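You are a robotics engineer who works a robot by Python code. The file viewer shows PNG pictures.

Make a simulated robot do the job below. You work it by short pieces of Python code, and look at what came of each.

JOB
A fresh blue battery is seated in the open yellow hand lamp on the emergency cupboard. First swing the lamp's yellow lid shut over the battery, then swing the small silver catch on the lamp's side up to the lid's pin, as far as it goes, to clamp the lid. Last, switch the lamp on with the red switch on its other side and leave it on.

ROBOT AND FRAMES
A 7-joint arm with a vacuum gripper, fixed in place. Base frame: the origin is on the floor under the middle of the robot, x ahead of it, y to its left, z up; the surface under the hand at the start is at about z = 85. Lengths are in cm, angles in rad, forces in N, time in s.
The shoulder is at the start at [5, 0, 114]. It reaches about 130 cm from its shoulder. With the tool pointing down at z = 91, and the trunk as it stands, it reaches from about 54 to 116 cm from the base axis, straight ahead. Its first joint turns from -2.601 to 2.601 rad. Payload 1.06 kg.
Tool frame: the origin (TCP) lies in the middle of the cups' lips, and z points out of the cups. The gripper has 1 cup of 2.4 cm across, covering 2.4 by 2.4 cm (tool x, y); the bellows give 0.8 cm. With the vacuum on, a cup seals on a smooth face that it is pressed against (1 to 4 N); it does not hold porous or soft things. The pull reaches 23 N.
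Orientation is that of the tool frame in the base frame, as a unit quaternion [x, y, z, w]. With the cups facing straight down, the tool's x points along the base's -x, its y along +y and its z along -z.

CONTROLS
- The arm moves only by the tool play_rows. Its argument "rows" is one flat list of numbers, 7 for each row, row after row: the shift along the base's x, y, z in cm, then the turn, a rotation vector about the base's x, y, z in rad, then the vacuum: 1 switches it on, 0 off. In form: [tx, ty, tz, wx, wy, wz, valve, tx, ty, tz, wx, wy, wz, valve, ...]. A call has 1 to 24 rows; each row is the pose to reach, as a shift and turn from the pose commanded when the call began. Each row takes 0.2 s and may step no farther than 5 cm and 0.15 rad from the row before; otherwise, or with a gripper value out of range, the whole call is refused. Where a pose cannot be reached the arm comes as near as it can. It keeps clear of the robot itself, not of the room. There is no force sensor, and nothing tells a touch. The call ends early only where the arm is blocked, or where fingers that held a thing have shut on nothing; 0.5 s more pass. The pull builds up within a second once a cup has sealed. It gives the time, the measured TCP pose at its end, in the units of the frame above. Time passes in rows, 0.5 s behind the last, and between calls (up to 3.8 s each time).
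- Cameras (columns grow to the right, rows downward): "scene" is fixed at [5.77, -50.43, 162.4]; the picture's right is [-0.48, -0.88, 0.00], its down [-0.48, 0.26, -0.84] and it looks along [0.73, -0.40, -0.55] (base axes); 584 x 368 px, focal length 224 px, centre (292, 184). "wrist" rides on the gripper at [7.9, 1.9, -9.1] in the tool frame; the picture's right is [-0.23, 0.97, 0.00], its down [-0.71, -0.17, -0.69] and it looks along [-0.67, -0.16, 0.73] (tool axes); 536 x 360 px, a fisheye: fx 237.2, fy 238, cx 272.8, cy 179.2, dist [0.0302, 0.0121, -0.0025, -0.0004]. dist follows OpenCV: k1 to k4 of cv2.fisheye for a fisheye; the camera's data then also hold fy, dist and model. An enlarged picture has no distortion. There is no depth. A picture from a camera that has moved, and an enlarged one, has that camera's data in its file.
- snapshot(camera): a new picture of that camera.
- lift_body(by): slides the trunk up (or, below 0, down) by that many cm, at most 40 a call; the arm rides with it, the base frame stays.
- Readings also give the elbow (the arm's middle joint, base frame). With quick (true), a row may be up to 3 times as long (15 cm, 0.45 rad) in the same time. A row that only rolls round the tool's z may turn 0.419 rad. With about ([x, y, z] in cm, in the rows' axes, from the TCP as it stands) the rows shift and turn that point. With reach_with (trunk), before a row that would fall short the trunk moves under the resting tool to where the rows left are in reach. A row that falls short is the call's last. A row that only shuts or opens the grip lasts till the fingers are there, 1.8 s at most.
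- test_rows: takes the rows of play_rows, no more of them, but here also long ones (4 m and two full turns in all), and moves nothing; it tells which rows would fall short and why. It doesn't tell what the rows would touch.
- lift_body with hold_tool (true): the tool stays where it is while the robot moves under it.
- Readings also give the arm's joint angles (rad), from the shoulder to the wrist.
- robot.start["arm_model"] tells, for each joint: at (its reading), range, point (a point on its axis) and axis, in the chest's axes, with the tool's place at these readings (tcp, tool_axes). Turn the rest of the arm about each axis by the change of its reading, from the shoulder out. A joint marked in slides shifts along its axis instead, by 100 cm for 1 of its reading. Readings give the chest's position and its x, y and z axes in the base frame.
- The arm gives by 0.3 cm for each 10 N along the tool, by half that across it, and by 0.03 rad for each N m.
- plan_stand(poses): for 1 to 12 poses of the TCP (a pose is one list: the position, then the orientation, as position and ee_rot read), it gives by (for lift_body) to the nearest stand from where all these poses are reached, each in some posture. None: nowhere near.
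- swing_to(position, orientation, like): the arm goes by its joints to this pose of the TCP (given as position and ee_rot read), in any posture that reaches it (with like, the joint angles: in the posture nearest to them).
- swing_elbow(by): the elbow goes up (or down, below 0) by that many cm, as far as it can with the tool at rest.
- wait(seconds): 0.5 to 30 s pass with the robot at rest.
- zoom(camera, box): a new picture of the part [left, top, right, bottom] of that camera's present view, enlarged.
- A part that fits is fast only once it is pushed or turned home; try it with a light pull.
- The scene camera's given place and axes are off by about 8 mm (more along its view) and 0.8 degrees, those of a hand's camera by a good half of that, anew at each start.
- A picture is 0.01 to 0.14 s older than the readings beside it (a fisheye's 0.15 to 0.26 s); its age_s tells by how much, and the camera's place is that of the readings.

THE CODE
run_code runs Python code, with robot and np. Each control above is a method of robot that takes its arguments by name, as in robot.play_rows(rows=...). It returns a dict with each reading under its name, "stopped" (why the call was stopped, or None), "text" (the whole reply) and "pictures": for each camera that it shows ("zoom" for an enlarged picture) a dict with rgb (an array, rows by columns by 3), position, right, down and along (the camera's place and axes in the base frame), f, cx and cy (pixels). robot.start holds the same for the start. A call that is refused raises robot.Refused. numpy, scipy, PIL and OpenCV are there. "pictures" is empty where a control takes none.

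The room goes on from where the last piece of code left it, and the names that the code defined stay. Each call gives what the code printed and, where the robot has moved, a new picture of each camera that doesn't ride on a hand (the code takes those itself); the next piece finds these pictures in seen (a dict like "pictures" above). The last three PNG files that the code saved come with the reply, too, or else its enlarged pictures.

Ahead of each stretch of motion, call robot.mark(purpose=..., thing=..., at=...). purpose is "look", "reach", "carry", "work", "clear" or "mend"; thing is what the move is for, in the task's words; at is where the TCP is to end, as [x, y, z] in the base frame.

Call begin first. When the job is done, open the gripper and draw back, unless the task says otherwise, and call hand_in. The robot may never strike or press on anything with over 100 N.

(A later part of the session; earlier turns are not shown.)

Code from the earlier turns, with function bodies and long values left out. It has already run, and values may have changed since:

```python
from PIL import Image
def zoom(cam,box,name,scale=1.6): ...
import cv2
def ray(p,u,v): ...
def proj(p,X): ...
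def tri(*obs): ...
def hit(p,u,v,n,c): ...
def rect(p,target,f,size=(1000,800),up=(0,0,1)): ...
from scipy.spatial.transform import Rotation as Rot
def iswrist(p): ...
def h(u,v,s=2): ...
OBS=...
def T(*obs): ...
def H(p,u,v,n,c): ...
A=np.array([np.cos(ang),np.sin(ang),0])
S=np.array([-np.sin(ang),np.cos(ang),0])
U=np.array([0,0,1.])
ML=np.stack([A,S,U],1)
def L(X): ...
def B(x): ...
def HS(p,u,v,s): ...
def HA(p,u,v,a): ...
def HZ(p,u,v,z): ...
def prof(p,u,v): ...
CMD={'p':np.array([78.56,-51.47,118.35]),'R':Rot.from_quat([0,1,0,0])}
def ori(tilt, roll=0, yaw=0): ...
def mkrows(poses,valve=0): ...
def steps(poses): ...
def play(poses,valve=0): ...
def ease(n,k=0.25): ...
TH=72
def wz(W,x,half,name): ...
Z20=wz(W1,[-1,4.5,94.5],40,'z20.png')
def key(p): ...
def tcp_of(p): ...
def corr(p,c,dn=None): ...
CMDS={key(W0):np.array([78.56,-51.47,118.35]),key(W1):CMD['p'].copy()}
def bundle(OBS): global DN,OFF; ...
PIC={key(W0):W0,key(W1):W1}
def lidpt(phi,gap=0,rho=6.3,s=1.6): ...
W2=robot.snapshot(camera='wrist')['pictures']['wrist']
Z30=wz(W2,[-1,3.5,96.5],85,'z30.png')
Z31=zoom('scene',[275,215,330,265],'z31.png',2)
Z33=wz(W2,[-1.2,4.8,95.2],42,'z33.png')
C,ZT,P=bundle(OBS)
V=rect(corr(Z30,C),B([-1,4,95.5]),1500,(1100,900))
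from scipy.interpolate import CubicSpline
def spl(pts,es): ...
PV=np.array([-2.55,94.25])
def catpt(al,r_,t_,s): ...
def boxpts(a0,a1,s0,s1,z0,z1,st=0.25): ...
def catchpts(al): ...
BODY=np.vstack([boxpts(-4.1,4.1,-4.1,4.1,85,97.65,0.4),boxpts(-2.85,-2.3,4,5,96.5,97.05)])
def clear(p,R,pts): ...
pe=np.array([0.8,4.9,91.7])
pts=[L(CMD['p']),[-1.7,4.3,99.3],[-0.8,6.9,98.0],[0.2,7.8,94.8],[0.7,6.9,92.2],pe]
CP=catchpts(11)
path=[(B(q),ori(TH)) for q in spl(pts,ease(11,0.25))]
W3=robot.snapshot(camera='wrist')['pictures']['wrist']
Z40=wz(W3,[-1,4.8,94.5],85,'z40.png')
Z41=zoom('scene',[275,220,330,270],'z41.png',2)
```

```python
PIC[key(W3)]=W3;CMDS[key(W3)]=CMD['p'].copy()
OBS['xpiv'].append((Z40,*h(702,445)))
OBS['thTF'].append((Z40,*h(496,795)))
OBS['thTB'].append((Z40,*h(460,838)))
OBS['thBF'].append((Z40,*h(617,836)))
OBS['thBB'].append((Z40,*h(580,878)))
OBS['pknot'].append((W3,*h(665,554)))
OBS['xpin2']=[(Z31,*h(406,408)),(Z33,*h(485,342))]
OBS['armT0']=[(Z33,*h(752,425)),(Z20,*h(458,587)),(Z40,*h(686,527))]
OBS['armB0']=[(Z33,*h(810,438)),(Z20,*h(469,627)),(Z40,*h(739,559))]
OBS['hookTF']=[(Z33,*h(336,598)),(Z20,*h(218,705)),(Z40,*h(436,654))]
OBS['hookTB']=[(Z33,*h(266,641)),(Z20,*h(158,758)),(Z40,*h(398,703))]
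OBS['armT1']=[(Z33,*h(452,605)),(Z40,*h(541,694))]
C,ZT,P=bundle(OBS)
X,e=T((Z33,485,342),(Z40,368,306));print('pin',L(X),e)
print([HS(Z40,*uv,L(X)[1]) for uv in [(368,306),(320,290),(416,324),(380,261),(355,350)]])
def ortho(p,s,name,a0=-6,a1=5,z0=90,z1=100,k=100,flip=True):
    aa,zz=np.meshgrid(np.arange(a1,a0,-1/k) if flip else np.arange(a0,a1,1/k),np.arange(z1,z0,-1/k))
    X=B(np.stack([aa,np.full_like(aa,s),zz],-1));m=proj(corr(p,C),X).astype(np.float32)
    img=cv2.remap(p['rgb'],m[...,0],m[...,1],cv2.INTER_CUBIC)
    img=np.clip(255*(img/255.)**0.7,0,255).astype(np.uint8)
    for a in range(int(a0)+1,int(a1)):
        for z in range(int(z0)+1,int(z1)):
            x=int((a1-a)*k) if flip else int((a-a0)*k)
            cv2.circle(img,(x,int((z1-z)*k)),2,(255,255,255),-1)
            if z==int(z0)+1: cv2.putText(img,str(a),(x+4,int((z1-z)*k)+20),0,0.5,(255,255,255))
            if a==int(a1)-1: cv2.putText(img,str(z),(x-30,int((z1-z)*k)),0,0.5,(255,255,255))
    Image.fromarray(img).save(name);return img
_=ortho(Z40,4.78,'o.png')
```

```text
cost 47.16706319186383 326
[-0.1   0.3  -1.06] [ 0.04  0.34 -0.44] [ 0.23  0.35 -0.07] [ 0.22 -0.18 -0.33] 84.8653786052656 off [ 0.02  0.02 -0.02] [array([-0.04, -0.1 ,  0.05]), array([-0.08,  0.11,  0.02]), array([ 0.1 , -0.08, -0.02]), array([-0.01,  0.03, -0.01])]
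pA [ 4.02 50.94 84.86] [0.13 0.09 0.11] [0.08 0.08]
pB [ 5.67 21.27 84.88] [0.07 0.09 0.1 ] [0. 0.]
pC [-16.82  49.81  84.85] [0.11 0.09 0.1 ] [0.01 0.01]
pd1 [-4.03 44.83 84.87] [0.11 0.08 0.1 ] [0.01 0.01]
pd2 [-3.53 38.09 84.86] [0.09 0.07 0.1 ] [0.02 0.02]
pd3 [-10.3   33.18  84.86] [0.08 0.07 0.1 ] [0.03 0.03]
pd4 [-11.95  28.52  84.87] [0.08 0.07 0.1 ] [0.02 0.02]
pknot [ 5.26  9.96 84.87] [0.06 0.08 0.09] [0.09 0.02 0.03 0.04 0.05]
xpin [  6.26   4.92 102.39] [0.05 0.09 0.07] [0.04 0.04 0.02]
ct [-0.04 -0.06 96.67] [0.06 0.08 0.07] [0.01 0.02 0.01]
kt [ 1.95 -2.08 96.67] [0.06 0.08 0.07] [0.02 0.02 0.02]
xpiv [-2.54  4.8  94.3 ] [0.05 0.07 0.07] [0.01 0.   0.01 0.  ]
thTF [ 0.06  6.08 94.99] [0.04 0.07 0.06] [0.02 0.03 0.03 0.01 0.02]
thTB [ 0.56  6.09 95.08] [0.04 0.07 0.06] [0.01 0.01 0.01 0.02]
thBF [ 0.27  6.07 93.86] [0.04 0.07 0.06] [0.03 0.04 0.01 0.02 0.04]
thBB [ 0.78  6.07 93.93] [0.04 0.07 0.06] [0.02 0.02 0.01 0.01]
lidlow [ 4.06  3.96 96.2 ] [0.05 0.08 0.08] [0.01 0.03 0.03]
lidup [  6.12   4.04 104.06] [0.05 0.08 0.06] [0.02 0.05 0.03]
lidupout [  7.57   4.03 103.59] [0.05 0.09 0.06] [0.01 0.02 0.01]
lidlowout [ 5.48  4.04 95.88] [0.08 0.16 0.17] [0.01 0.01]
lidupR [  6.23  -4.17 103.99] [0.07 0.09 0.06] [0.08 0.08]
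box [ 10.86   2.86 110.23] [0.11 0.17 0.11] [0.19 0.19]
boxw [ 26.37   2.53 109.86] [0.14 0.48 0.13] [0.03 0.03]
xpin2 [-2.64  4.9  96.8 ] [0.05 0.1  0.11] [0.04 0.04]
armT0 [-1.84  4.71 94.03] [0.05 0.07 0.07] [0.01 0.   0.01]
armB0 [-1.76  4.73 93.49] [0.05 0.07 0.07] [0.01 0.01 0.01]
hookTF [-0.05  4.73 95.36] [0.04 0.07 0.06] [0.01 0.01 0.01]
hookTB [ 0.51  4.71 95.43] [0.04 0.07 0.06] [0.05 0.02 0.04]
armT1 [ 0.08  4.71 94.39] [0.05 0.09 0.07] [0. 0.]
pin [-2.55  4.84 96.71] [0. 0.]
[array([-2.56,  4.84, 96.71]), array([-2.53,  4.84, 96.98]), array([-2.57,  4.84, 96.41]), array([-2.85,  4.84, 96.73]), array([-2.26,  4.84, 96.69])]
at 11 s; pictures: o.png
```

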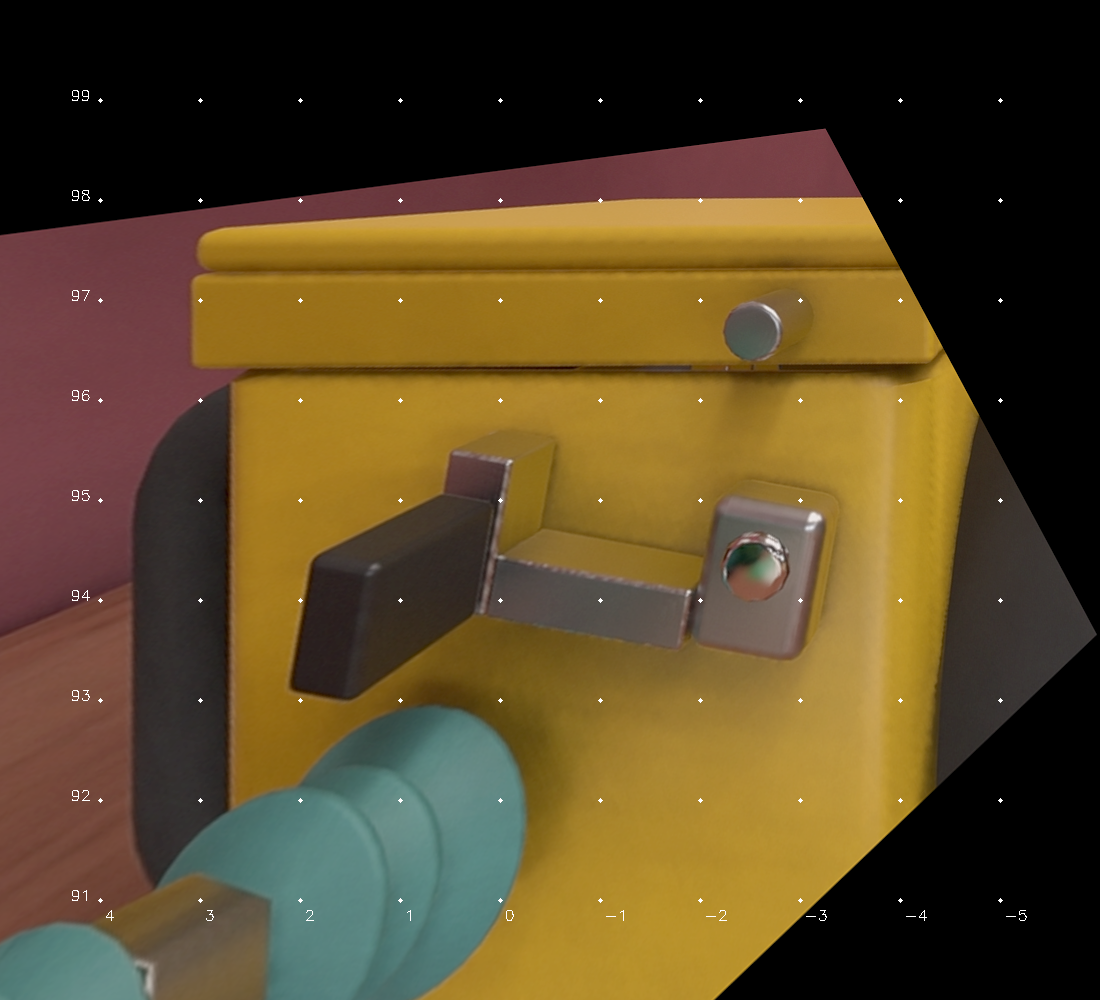

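```python
PV=np.array([-2.54,94.30])
p0=L(CMD['p'])
def cup_on_catch(al): return catpt(al,2.85,-0.95-1.2,4.75)
d=p0[[0,2]]-PV; al0=np.degrees(np.arctan2(d[1],d[0])+np.arctan2(2.15,2.85));print(al0,cup_on_catch(al0),p0)
es=ease(15,0.3)
path=[]
for e in es:
    q=cup_on_catch(al0+(92-al0)*e)+(p0-cup_on_catch(al0))*max(0,1-e/0.16)
    path.append((B(q),ori(TH)))
print(steps(path),L(path[-1][0]))
robot.mark(purpose='work',thing="the small silver catch",at=list(map(float,path[-1][0])))
r=play(path)
W4=robot.snapshot(camera='wrist')['pictures']['wrist']
Z50=wz(W4,[-2,4.8,96],85,'z50.png')
_=ortho(Z50,4.78,'o.png')
Z51=zoom('scene',[275,220,330,270],'z51.png',2)
```

```text
-0.8683386688065703 [ 0.28  4.75 92.11] [ 0.8  4.9 91.7]
(array([0.08, 0.23, 0.4 , 0.55, 0.54, 0.55, 0.55, 0.55, 0.55, 0.55, 0.54,
       0.43, 0.31, 0.18, 0.06]), array([0., 0., 0., 0., 0., 0., 0., 0., 0., 0., 0., 0., 0., 0., 0.])) [-0.49  4.75 97.22]
time: 13.8
position: [58.97, -80.69, 97.19]
ee_rot: [0.0, 0.81, -0.414, -0.416]
joint angles: [0.791, 1.457, 0.227, 0.25, -1.257, -1.532, -0.679]
elbow: [65.03, -60.74, 104.21]
joints allow a turn about the tool's z of: [3.665, -2.269]
trunk travel left (down, up): [-63.5, 7.5]
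chest position: [0.0, -0.03, 113.93]
chest axes: [[1.0, 0.0001, -0.0001], [-0.0001, 1.0, 0.0002], [0.0001, -0.0002, 1.0]]
cmd L [-0.49  4.75 97.22] meas L [-0.31  4.71 97.19] rot err [ 2.59  0.63 -0.46] mrad
z51.png {'position': array([  5.77, -50.43, 162.4 ]), 'right': array([-0.48, -0.88,  0.  ]), 'down': array([-0.48,  0.26, -0.84]), 'along': array([ 0.73, -0.4 , -0.55]), 'f': 1651.7, 'cx': 214.7, 'cy': -265.0, 'age_s': 0.09} (368, 584, 3)
at 14 s; pictures: scene, z50.png, o.png, z51.png
```

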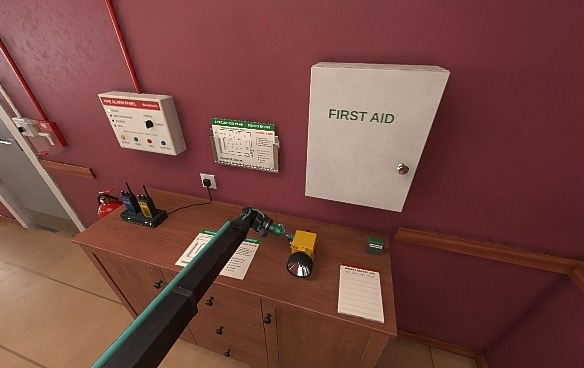

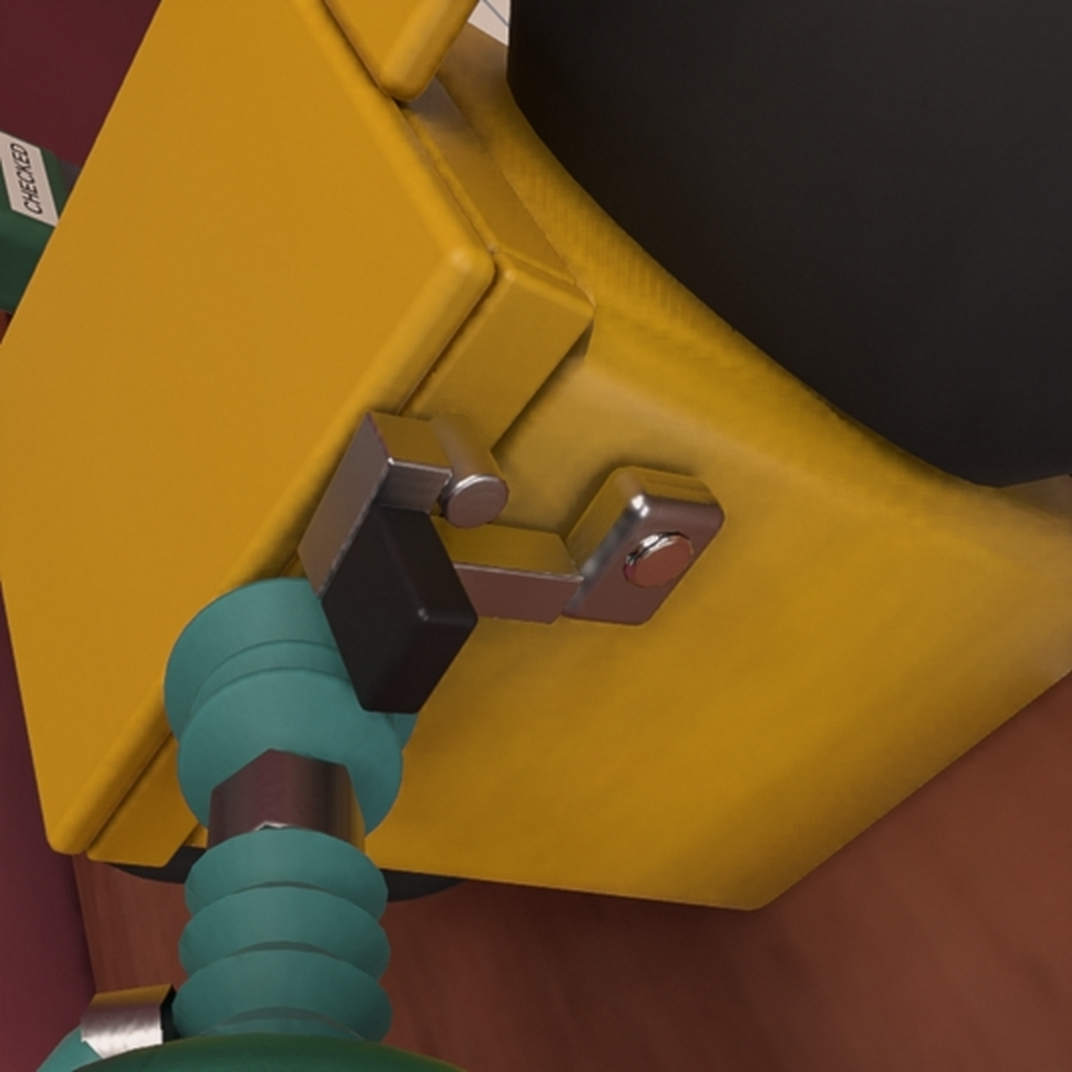

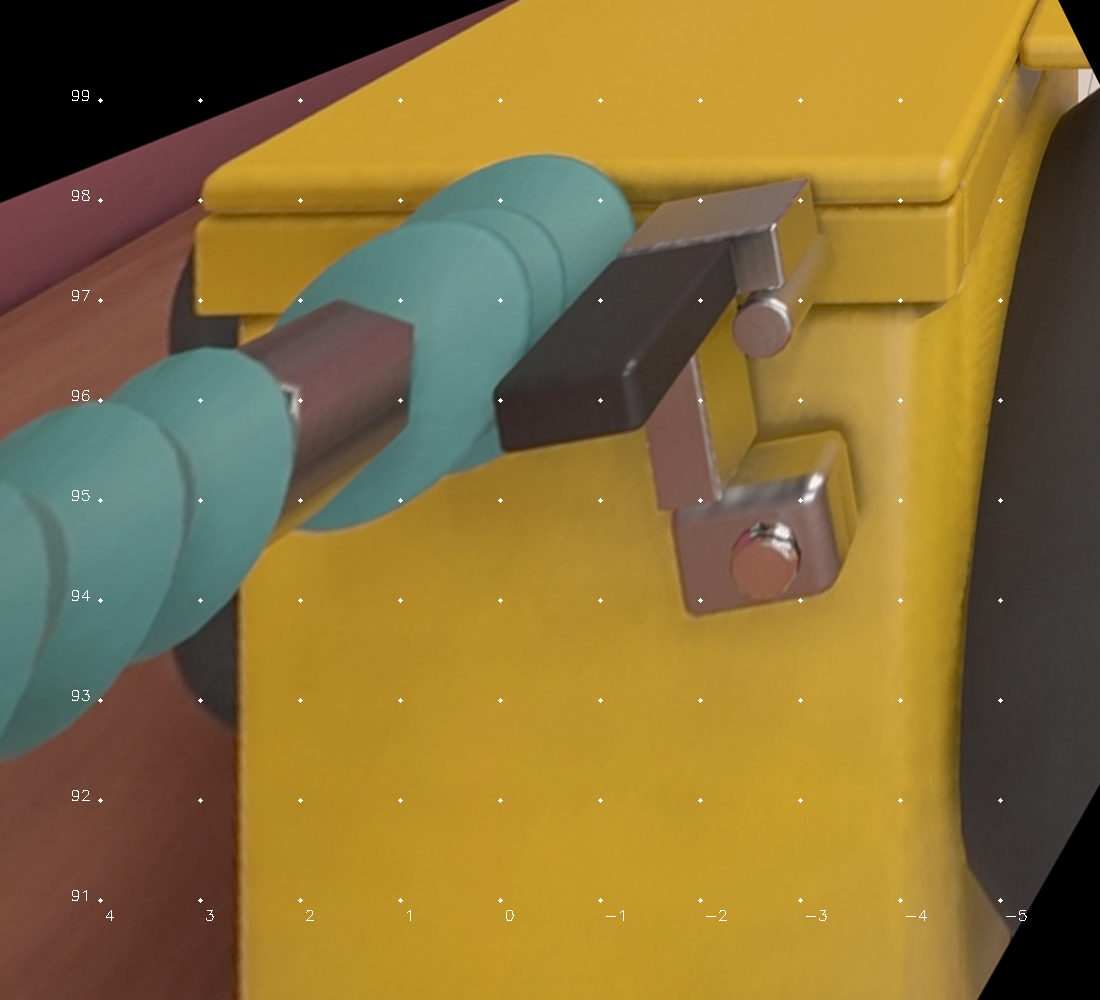

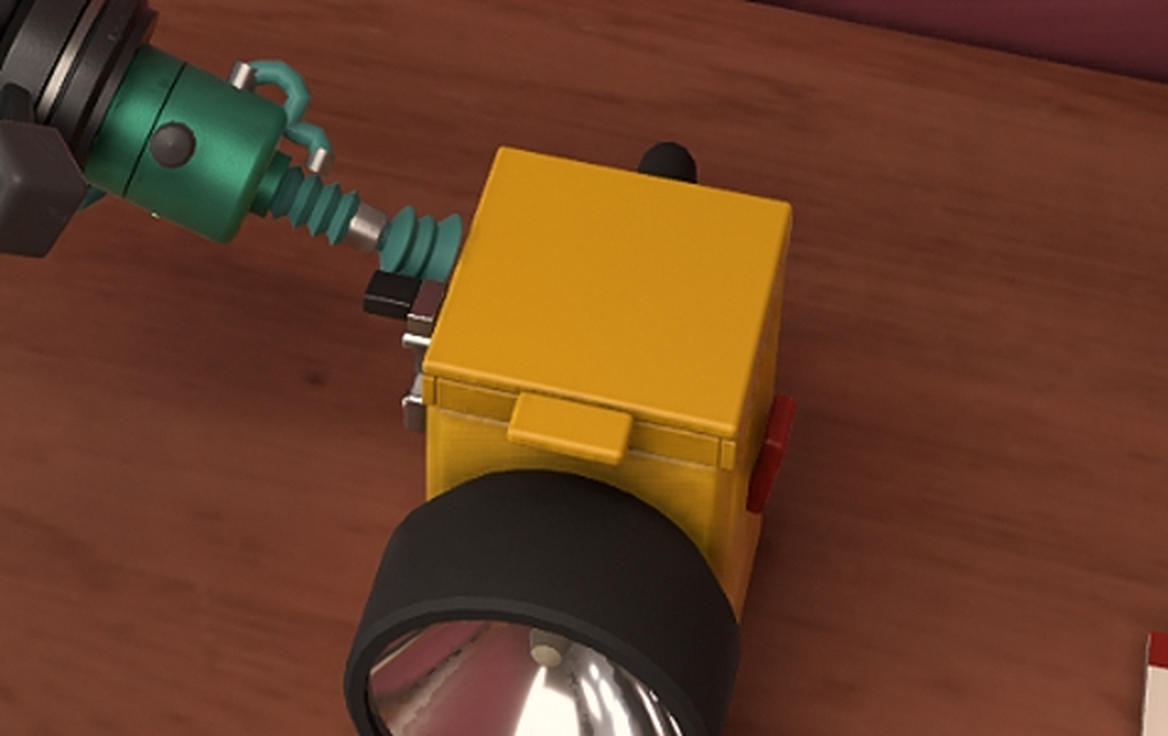

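```python
Z52=wz(W4,[-2.4,4.8,96.2],36,'z52.png')
_=ortho(Z52,4.74,'o.png',a0=-4.5,a1=0.5,z0=93.2,z1=98.5,k=200)
for n,a_,b_ in [('BL',(507,144),(500,147)),('BR',(795,205),(791,203)),('FR',(737,432),(737,434)),('FL',(424,360),(424,367))]:
    print(n,HZ(Z41,*a_,97.55),HZ(Z51,*b_,97.55))
a_=HS(Z50,582,578,4.73);b_=HS(Z50,455,565,4.73);print(a_,b_,np.degrees(np.arctan2(b_[2]-a_[2],b_[0]-a_[0])))
a_=HS(Z50,391,461,4.73);b_=HS(Z50,320,594,4.73);print(a_,b_,np.degrees(np.arctan2(b_[2]-a_[2],b_[0]-a_[0]))+90)
Z53=zoom('wrist',[215,135,325,245],'z53.png',2)
```

```text
BL [ 3.99  3.99 97.55] [ 3.83  4.14 97.55]
BR [ 4.01 -4.06 97.55] [ 4.05 -3.94 97.55]
FR [-4.07 -4.14 97.55] [-4.13 -4.15 97.55]
FL [-4.07  4.02 97.55] [-4.29  3.95 97.55]
[-2.16  4.73 94.97] [-1.89  4.73 96.37] 79.09101775429882
[-2.7   4.73 97.69] [-1.18  4.73 97.42] 80.06410067626948
z53.png {'position': array([ 59.22, -70.49, 104.06]), 'right': array([-0.18,  0.56, -0.81]), 'down': array([ 0.98,  0.1 , -0.15]), 'along': array([ 0.  , -0.82, -0.57]), 'f': 1109.6, 'cx': 282.1, 'cy': 213.9, 'age_s': 0.223} (536, 536, 3)
at 14 s; pictures: z52.png, o.png, z53.png
```

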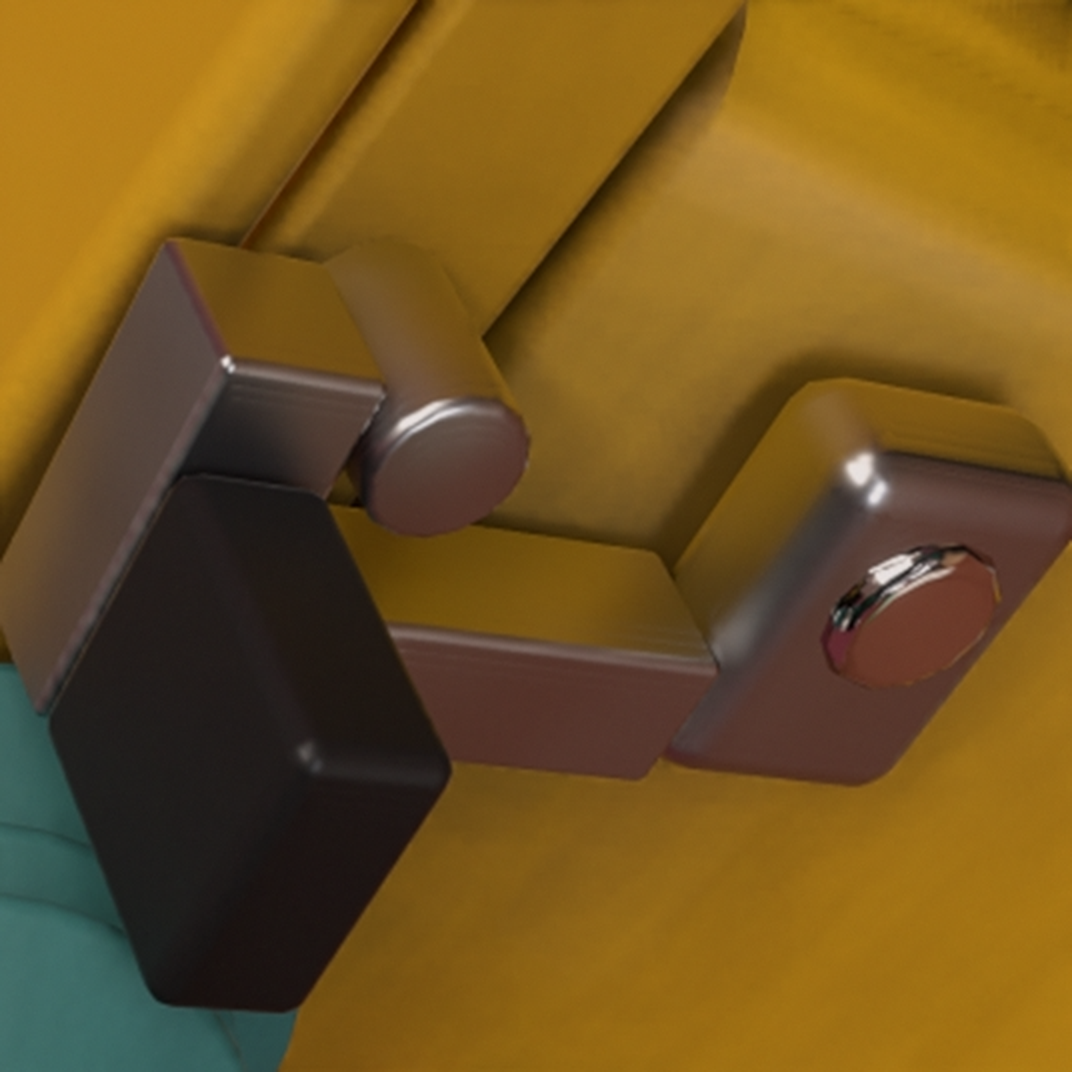

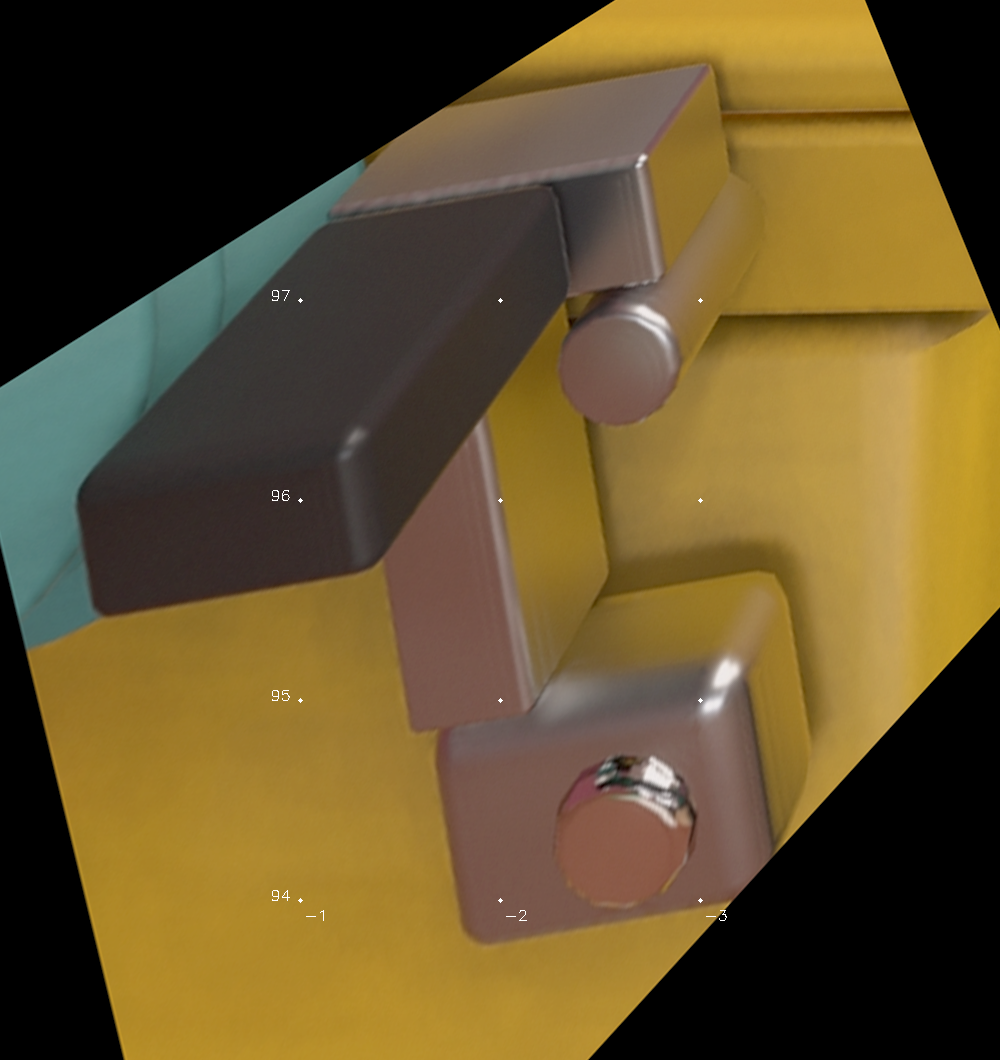

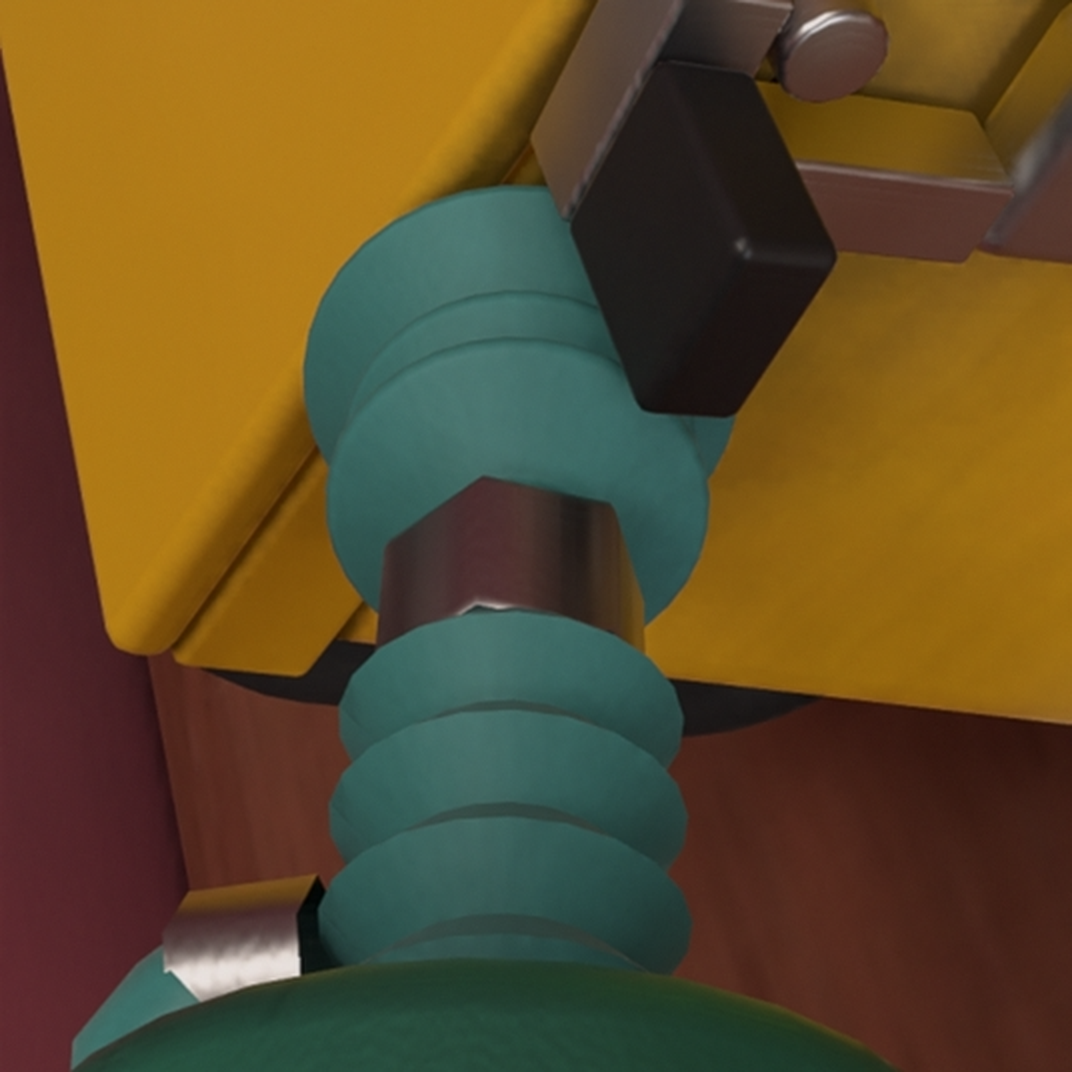

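```python
p0=L(CMD['p']);p1=p0+np.array([-0.6,0.15,-0.1])
robot.mark(purpose='work',thing="the small silver catch",at=list(map(float,B(p1))))
r=play([(B(p0+(p1-p0)*e),ori(TH)) for e in [0.45,1.0]])
W5=robot.snapshot(camera='wrist')['pictures']['wrist']
Z60=wz(W5,[-2,4.8,96.2],60,'z60.png')
_=ortho(Z60,4.74,'o.png',a0=-5,a1=0.5,z0=93.2,z1=98.5,k=200)
Z61=zoom('scene',[275,220,330,270],'z61.png',2)
```

```text
time: 14.5
position: [58.49, -80.06, 97.12]
ee_rot: [0.0, 0.81, -0.414, -0.416]
joint angles: [0.789, 1.456, 0.223, 0.246, -1.257, -1.532, -0.677]
elbow: [64.31, -60.16, 104.08]
joints allow a turn about the tool's z of: [3.665, -2.269]
trunk travel left (down, up): [-63.5, 7.5]
chest position: [0.0, -0.03, 113.93]
chest axes: [[1.0, 0.0, -0.0001], [0.0, 1.0, 0.0002], [0.0001, -0.0002, 1.0]]
cmd L [-1.09  4.9  97.12] meas L [-1.09  4.82 97.12] rot err [ 2.59  0.63 -0.46] mrad
z61.png {'position': array([  5.77, -50.43, 162.4 ]), 'right': array([-0.48, -0.88,  0.  ]), 'down': array([-0.48,  0.26, -0.84]), 'along': array([ 0.73, -0.4 , -0.55]), 'f': 1651.7, 'cx': 214.7, 'cy': -265.0, 'age_s': 0.058} (368, 584, 3)
at 15 s; pictures: scene, z60.png, o.png, z61.png
```

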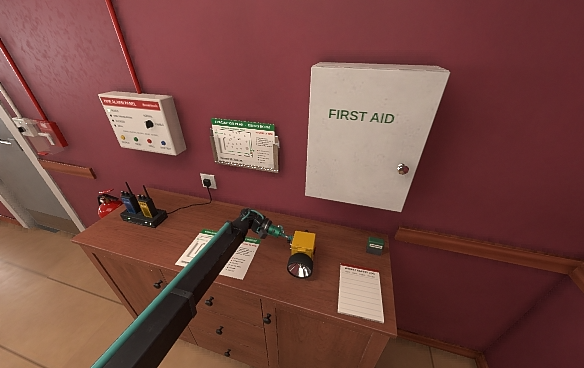

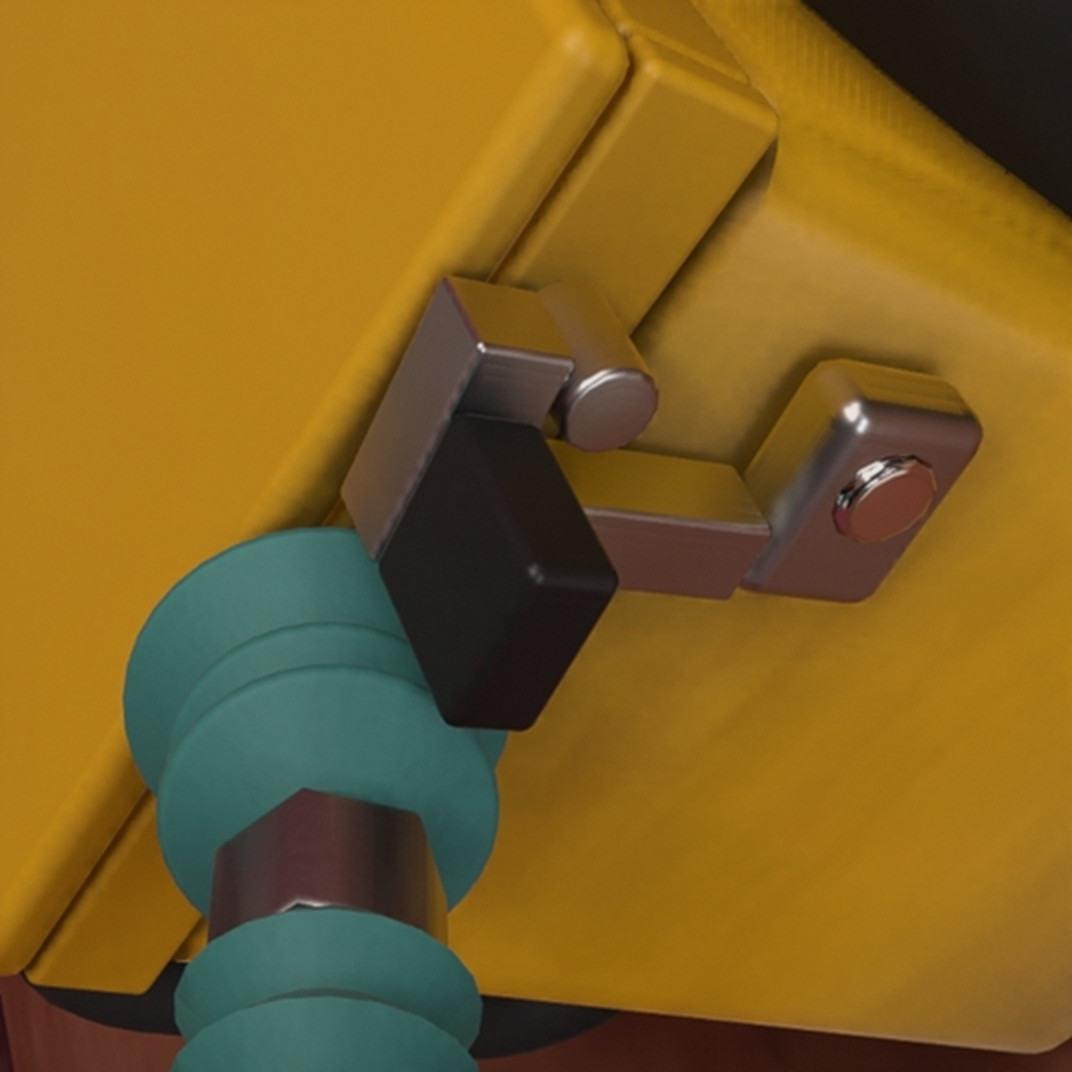

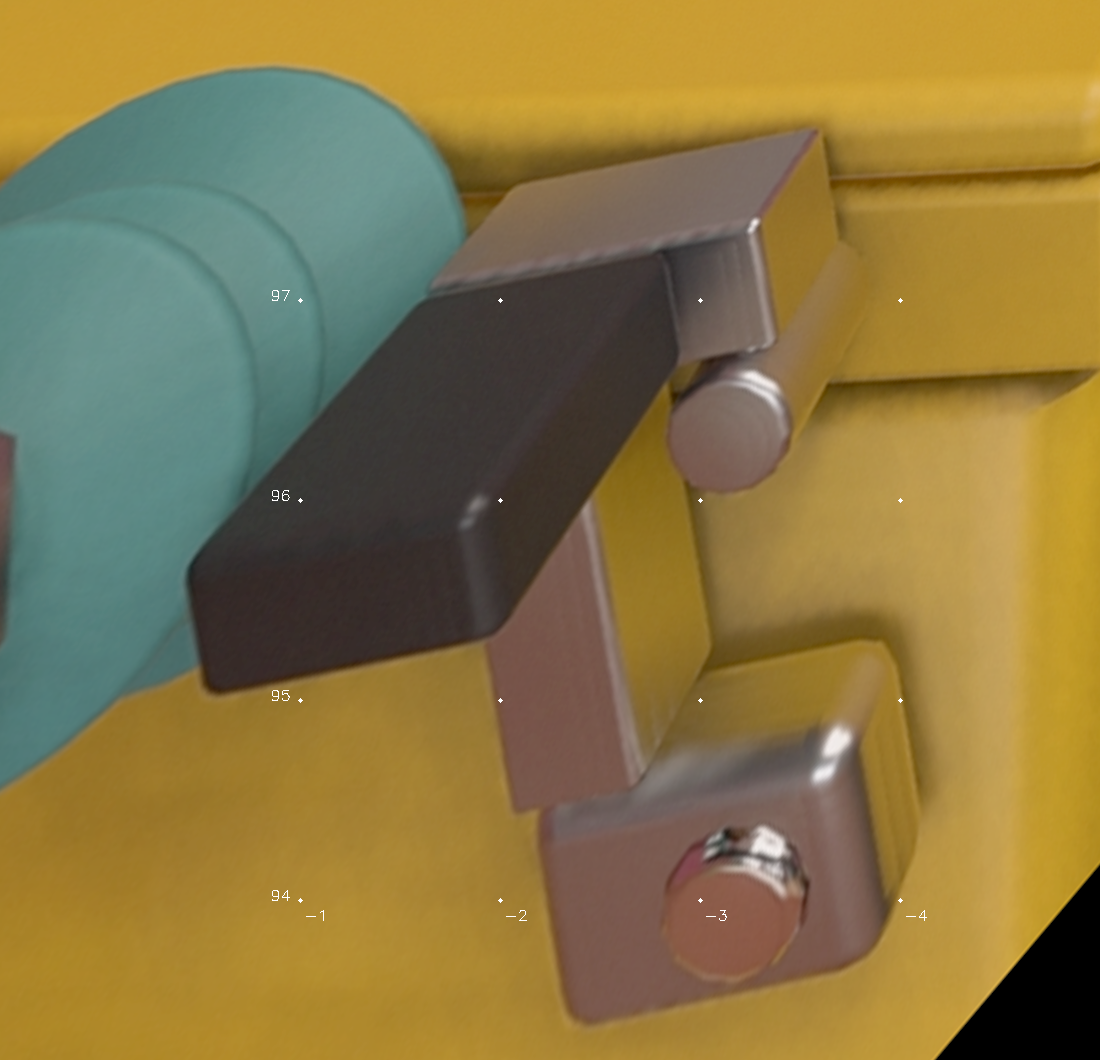

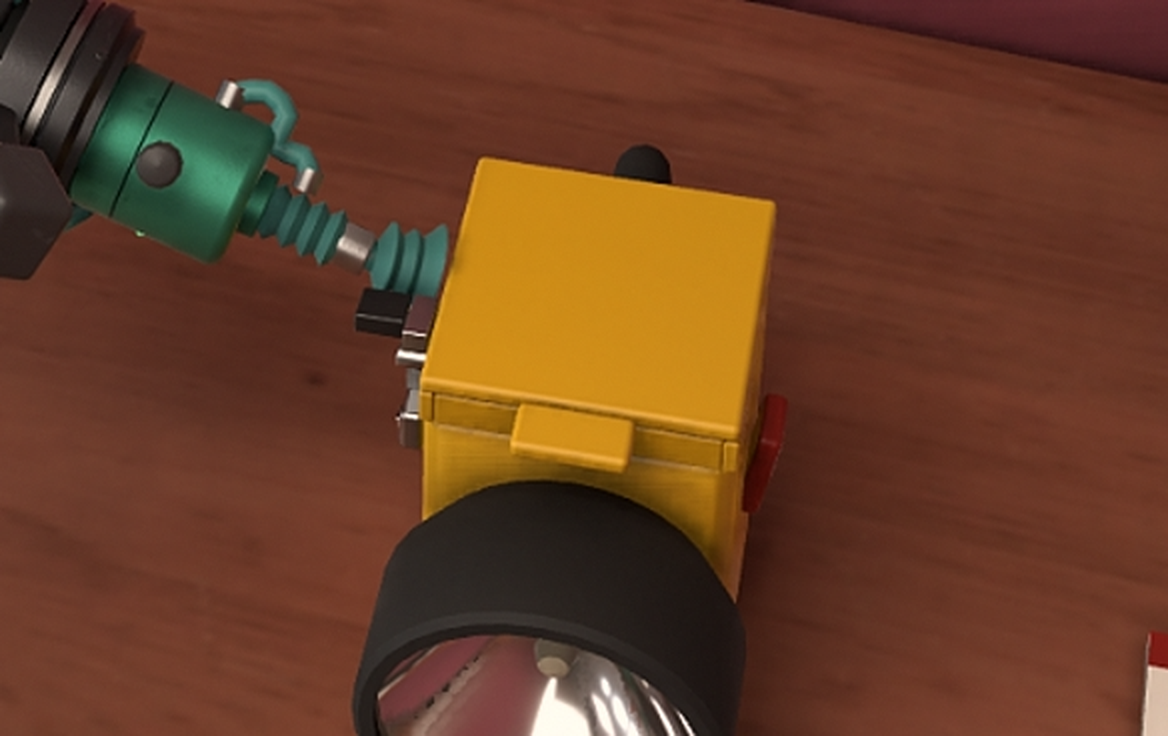

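```python
cs=[HZ(Z61,*uv,97.55) for uv in [(481,157),(775,203),(739,436),(421,385)]]
c0=[HZ(Z41,*uv,97.55) for uv in [(507,144),(795,205),(737,432),(424,360)]]
def fit2(c0,cs):
    a=np.array(c0)[:,:2];b=np.array(cs)[:,:2];am=a-a.mean(0);bm=b-b.mean(0)
    th=np.arctan2(np.sum(am[:,0]*bm[:,1]-am[:,1]*bm[:,0]),np.sum(am*bm));return np.degrees(th),b.mean(0)-a.mean(0)
print(np.array(cs),fit2(c0,cs))
from scipy.ndimage import map_coordinates,gaussian_filter
def edge(p,p0,p1,w=4,mode='grad'):
    a=np.array(h(*p0));b=np.array(h(*p1));d=(b-a)/np.linalg.norm(b-a);n=np.array([-d[1],d[0]])
    im=gaussian_filter(p['rgb'].astype(float),(0.7,0.7,0));ks=np.arange(-w,w+.01,.1);pts=[]
    for t in np.linspace(0,1,30):
        q=a+(b-a)*t+ks[:,None]*n
        v=np.stack([map_coordinates(im[...,c],[q[:,1],q[:,0]],order=3) for c in range(3)],1)
        g=np.linalg.norm(np.gradient(v,axis=0),axis=1) if mode=='grad' else -v.sum(1)
        pts.append(q[np.argmax(g)])
    D=np.array([ray(corr(p,C),*q)[1] for q in pts]);
    for it in range(2):
        nn=np.linalg.svd(D)[2][2];e=np.abs(D@nn);D=D[e<max(2*np.median(e),1e-5)*1.5]
    return nn
def inplane(n,yaw):
    Ry=Rot.from_rotvec(U*np.radians(yaw));a=Ry.apply(A);s=Ry.apply(S);d=np.cross(n,s)
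    return round(float(np.degrees(np.arctan2(d[2],d@a))%180),2)
print('now',[inplane(n,fit2(c0,cs)[0]) for n in [edge(Z60,(500,272),(620,85),mode='dark'),edge(Z60,(640,326),(765,155)),edge(Z60,(625,591),(725,599)),edge(Z60,(635,451),(725,463)),edge(Z60,(440,285),(346,480)),edge(Z60,(612,597),(538,717))]])
print('before',[inplane(n,1.5) for n in [edge(Z52,(250,240),(410,10),mode='dark'),edge(Z52,(492,328),(730,30)),edge(Z52,(455,764),(635,779)),edge(Z52,(495,528),(645,549)),edge(Z52,(158,252),(10,545)),edge(Z52,(445,785),(308,1000))]])
print('open',[inplane(n,0) for n in [edge(Z40,(325,30),(100,830),mode='dark'),edge(Z40,(515,85),(440,285)),edge(Z40,(732,568),(600,715)),edge(Z40,(645,505),(537,640))]])
Z62=wz(W5,[-3.3,4.9,96.9],14,'z62.png')
Z63=zoom('wrist',[215,135,325,245],'z63.png',2)
Image.fromarray(W5['rgb']).resize((1072,720),Image.LANCZOS).save('w5.png')
```

```text
[[ 3.31  4.54 97.55]
 [ 3.93 -3.53 97.55]
 [-4.18 -4.21 97.55]
 [-4.88  3.86 97.55]] (np.float64(4.620767119063068), array([-0.42,  0.21]))
now [0.69, 0.85, 81.27, 81.08, 171.92, 172.33]
before [179.9, 0.22, 80.91, 80.83, 171.14, 171.43]
open [179.66, 179.6, 9.8, 10.21]
z63.png {'position': array([ 58.9 , -69.92, 103.82]), 'right': array([-0.18,  0.56, -0.81]), 'down': array([ 0.98,  0.1 , -0.15]), 'along': array([ 0.  , -0.82, -0.57]), 'f': 1109.6, 'cx': 282.1, 'cy': 213.9, 'age_s': 0.224} (536, 536, 3)
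at 15 s; pictures: z62.png, z63.png, w5.png
```

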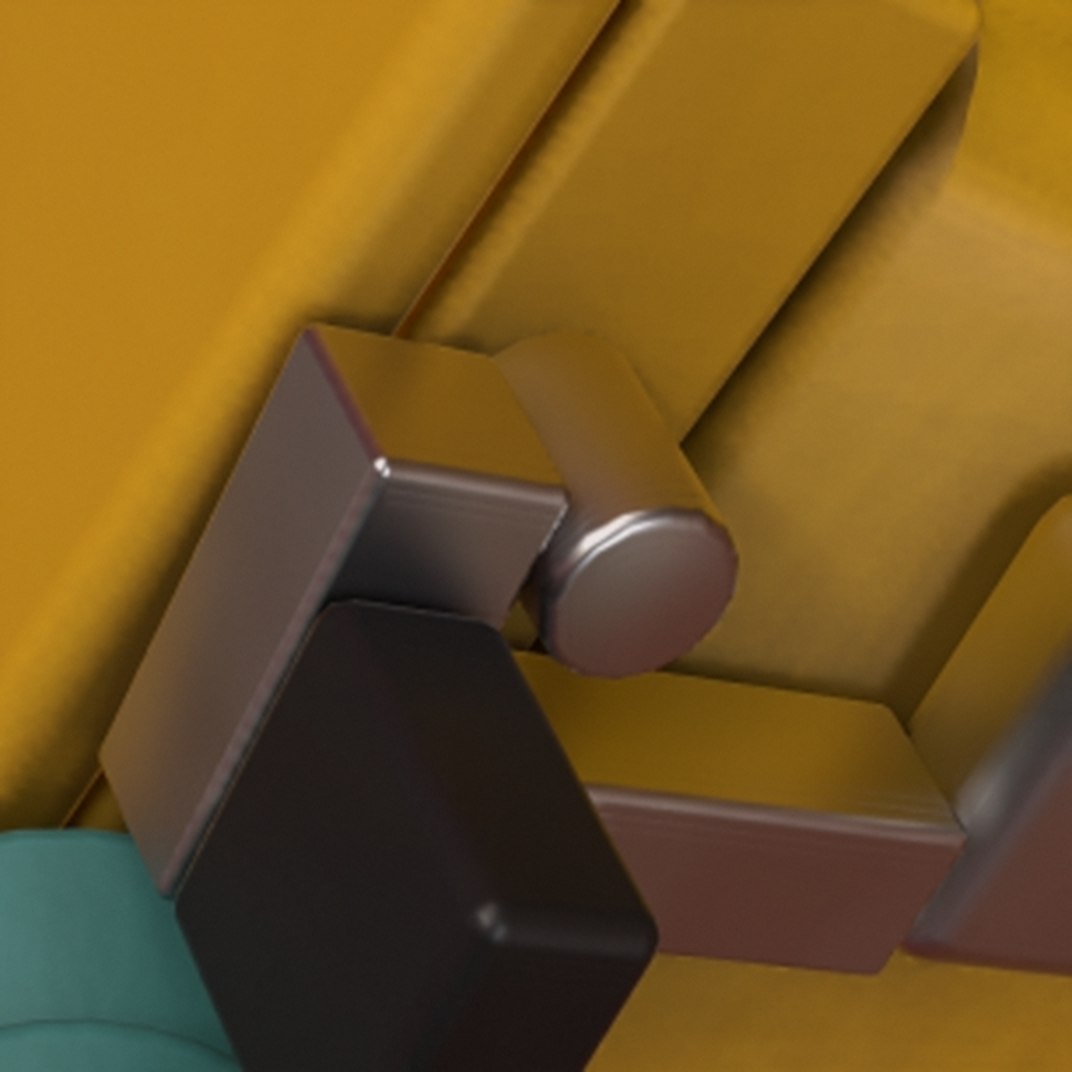

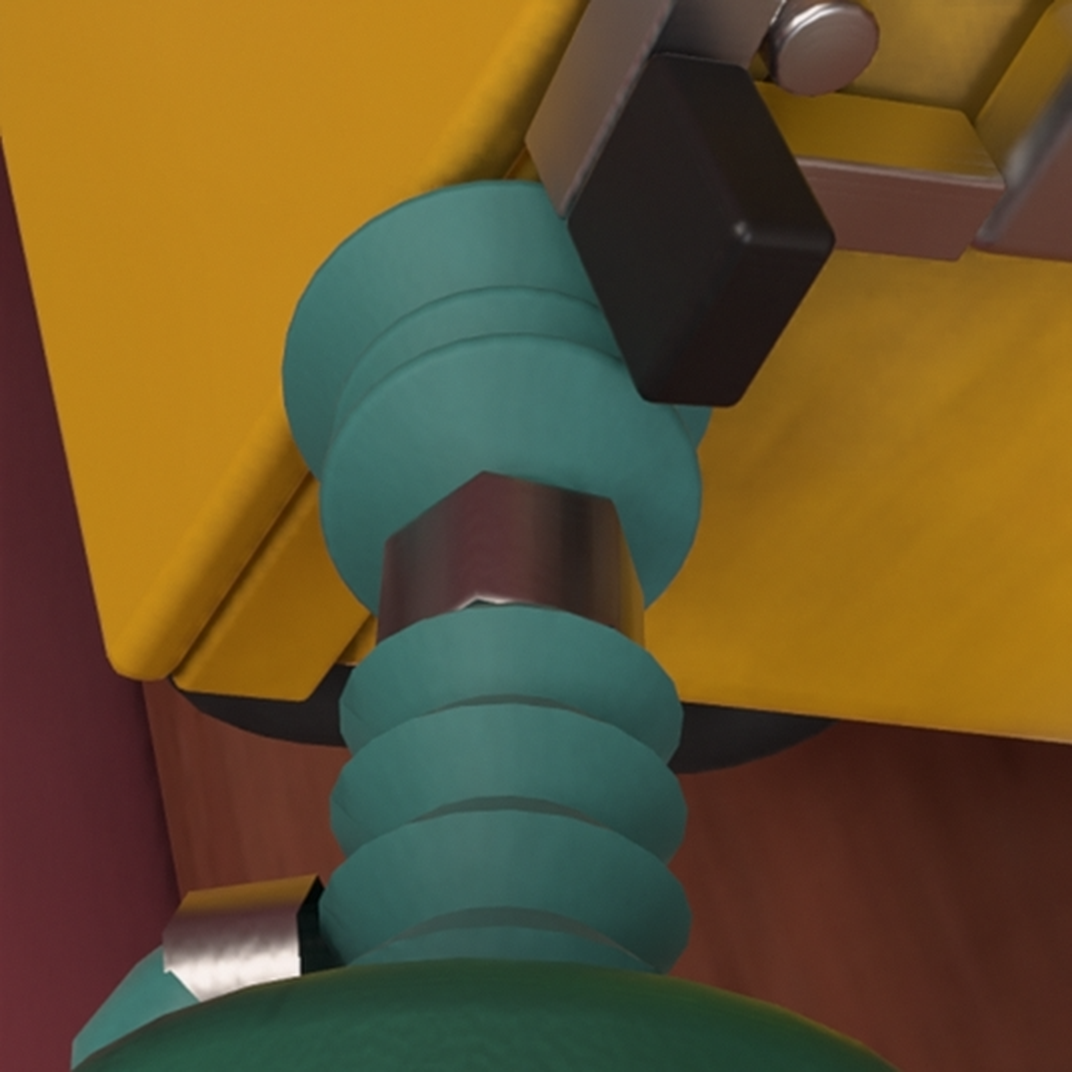

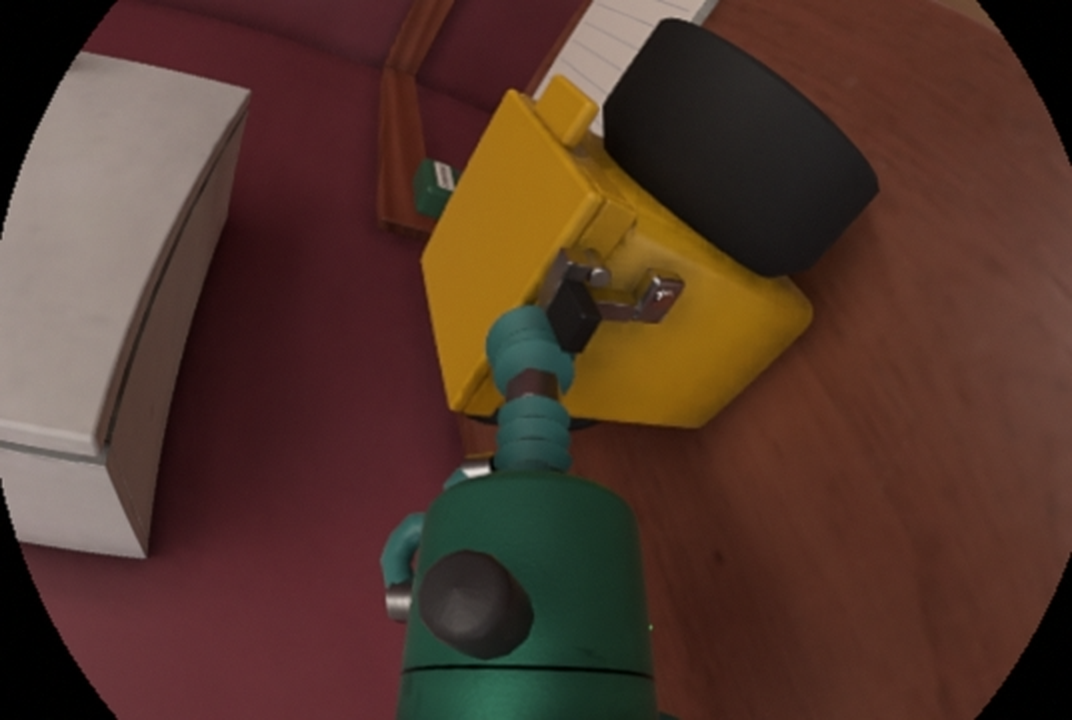

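```python
def strip(p,s,a0,a1,z0,z1,ka=130,kz=600,yaw=0,sh=(0,0)):
    aa,zz=np.meshgrid(np.arange(a1,a0,-1/ka),np.arange(z1,z0,-1/kz))
    x=np.stack([aa,np.full_like(aa,s),zz],-1)@Rot.from_rotvec([0,0,np.radians(yaw)]).as_matrix().T+[sh[0],sh[1],0]
    m=proj(corr(p,C),B(x)).astype(np.float32)
    img=cv2.remap(p['rgb'],m[...,0],m[...,1],cv2.INTER_CUBIC)
    return np.clip(255*(img/255.)**0.6,0,255).astype(np.uint8)
im=strip(Z40,4.03,-4.4,4.4,95.7,96.6,kz=900)
for z in np.arange(95.8,96.6,0.1):
    y=int((96.6-z)*900);im[y,::8]=255
Image.fromarray(im).save('s.png')
ims=[strip(Z40,4.03,-4.6,1,95,97.9,200,200),strip(Z30,4.03,-4.6,1,95,97.9,200,200)]
Image.fromarray(np.vstack(ims)).save('s2.png')
print('pressed',[inplane(n,0) for n in [edge(Z33,(30,422),(470,10),mode='dark'),edge(Z33,(70,547),(370,290)),edge(Z33,(505,174),(690,18))]])
print('open catch in same picture',[inplane(n,0) for n in [edge(Z33,(420,491),(630,354)),edge(Z33,(800,446),(520,612))]])
```

```text
pressed [179.55, 179.68, 179.58]
open catch in same picture [10.15, 10.18]
at 15 s; pictures: s.png, s2.png
```

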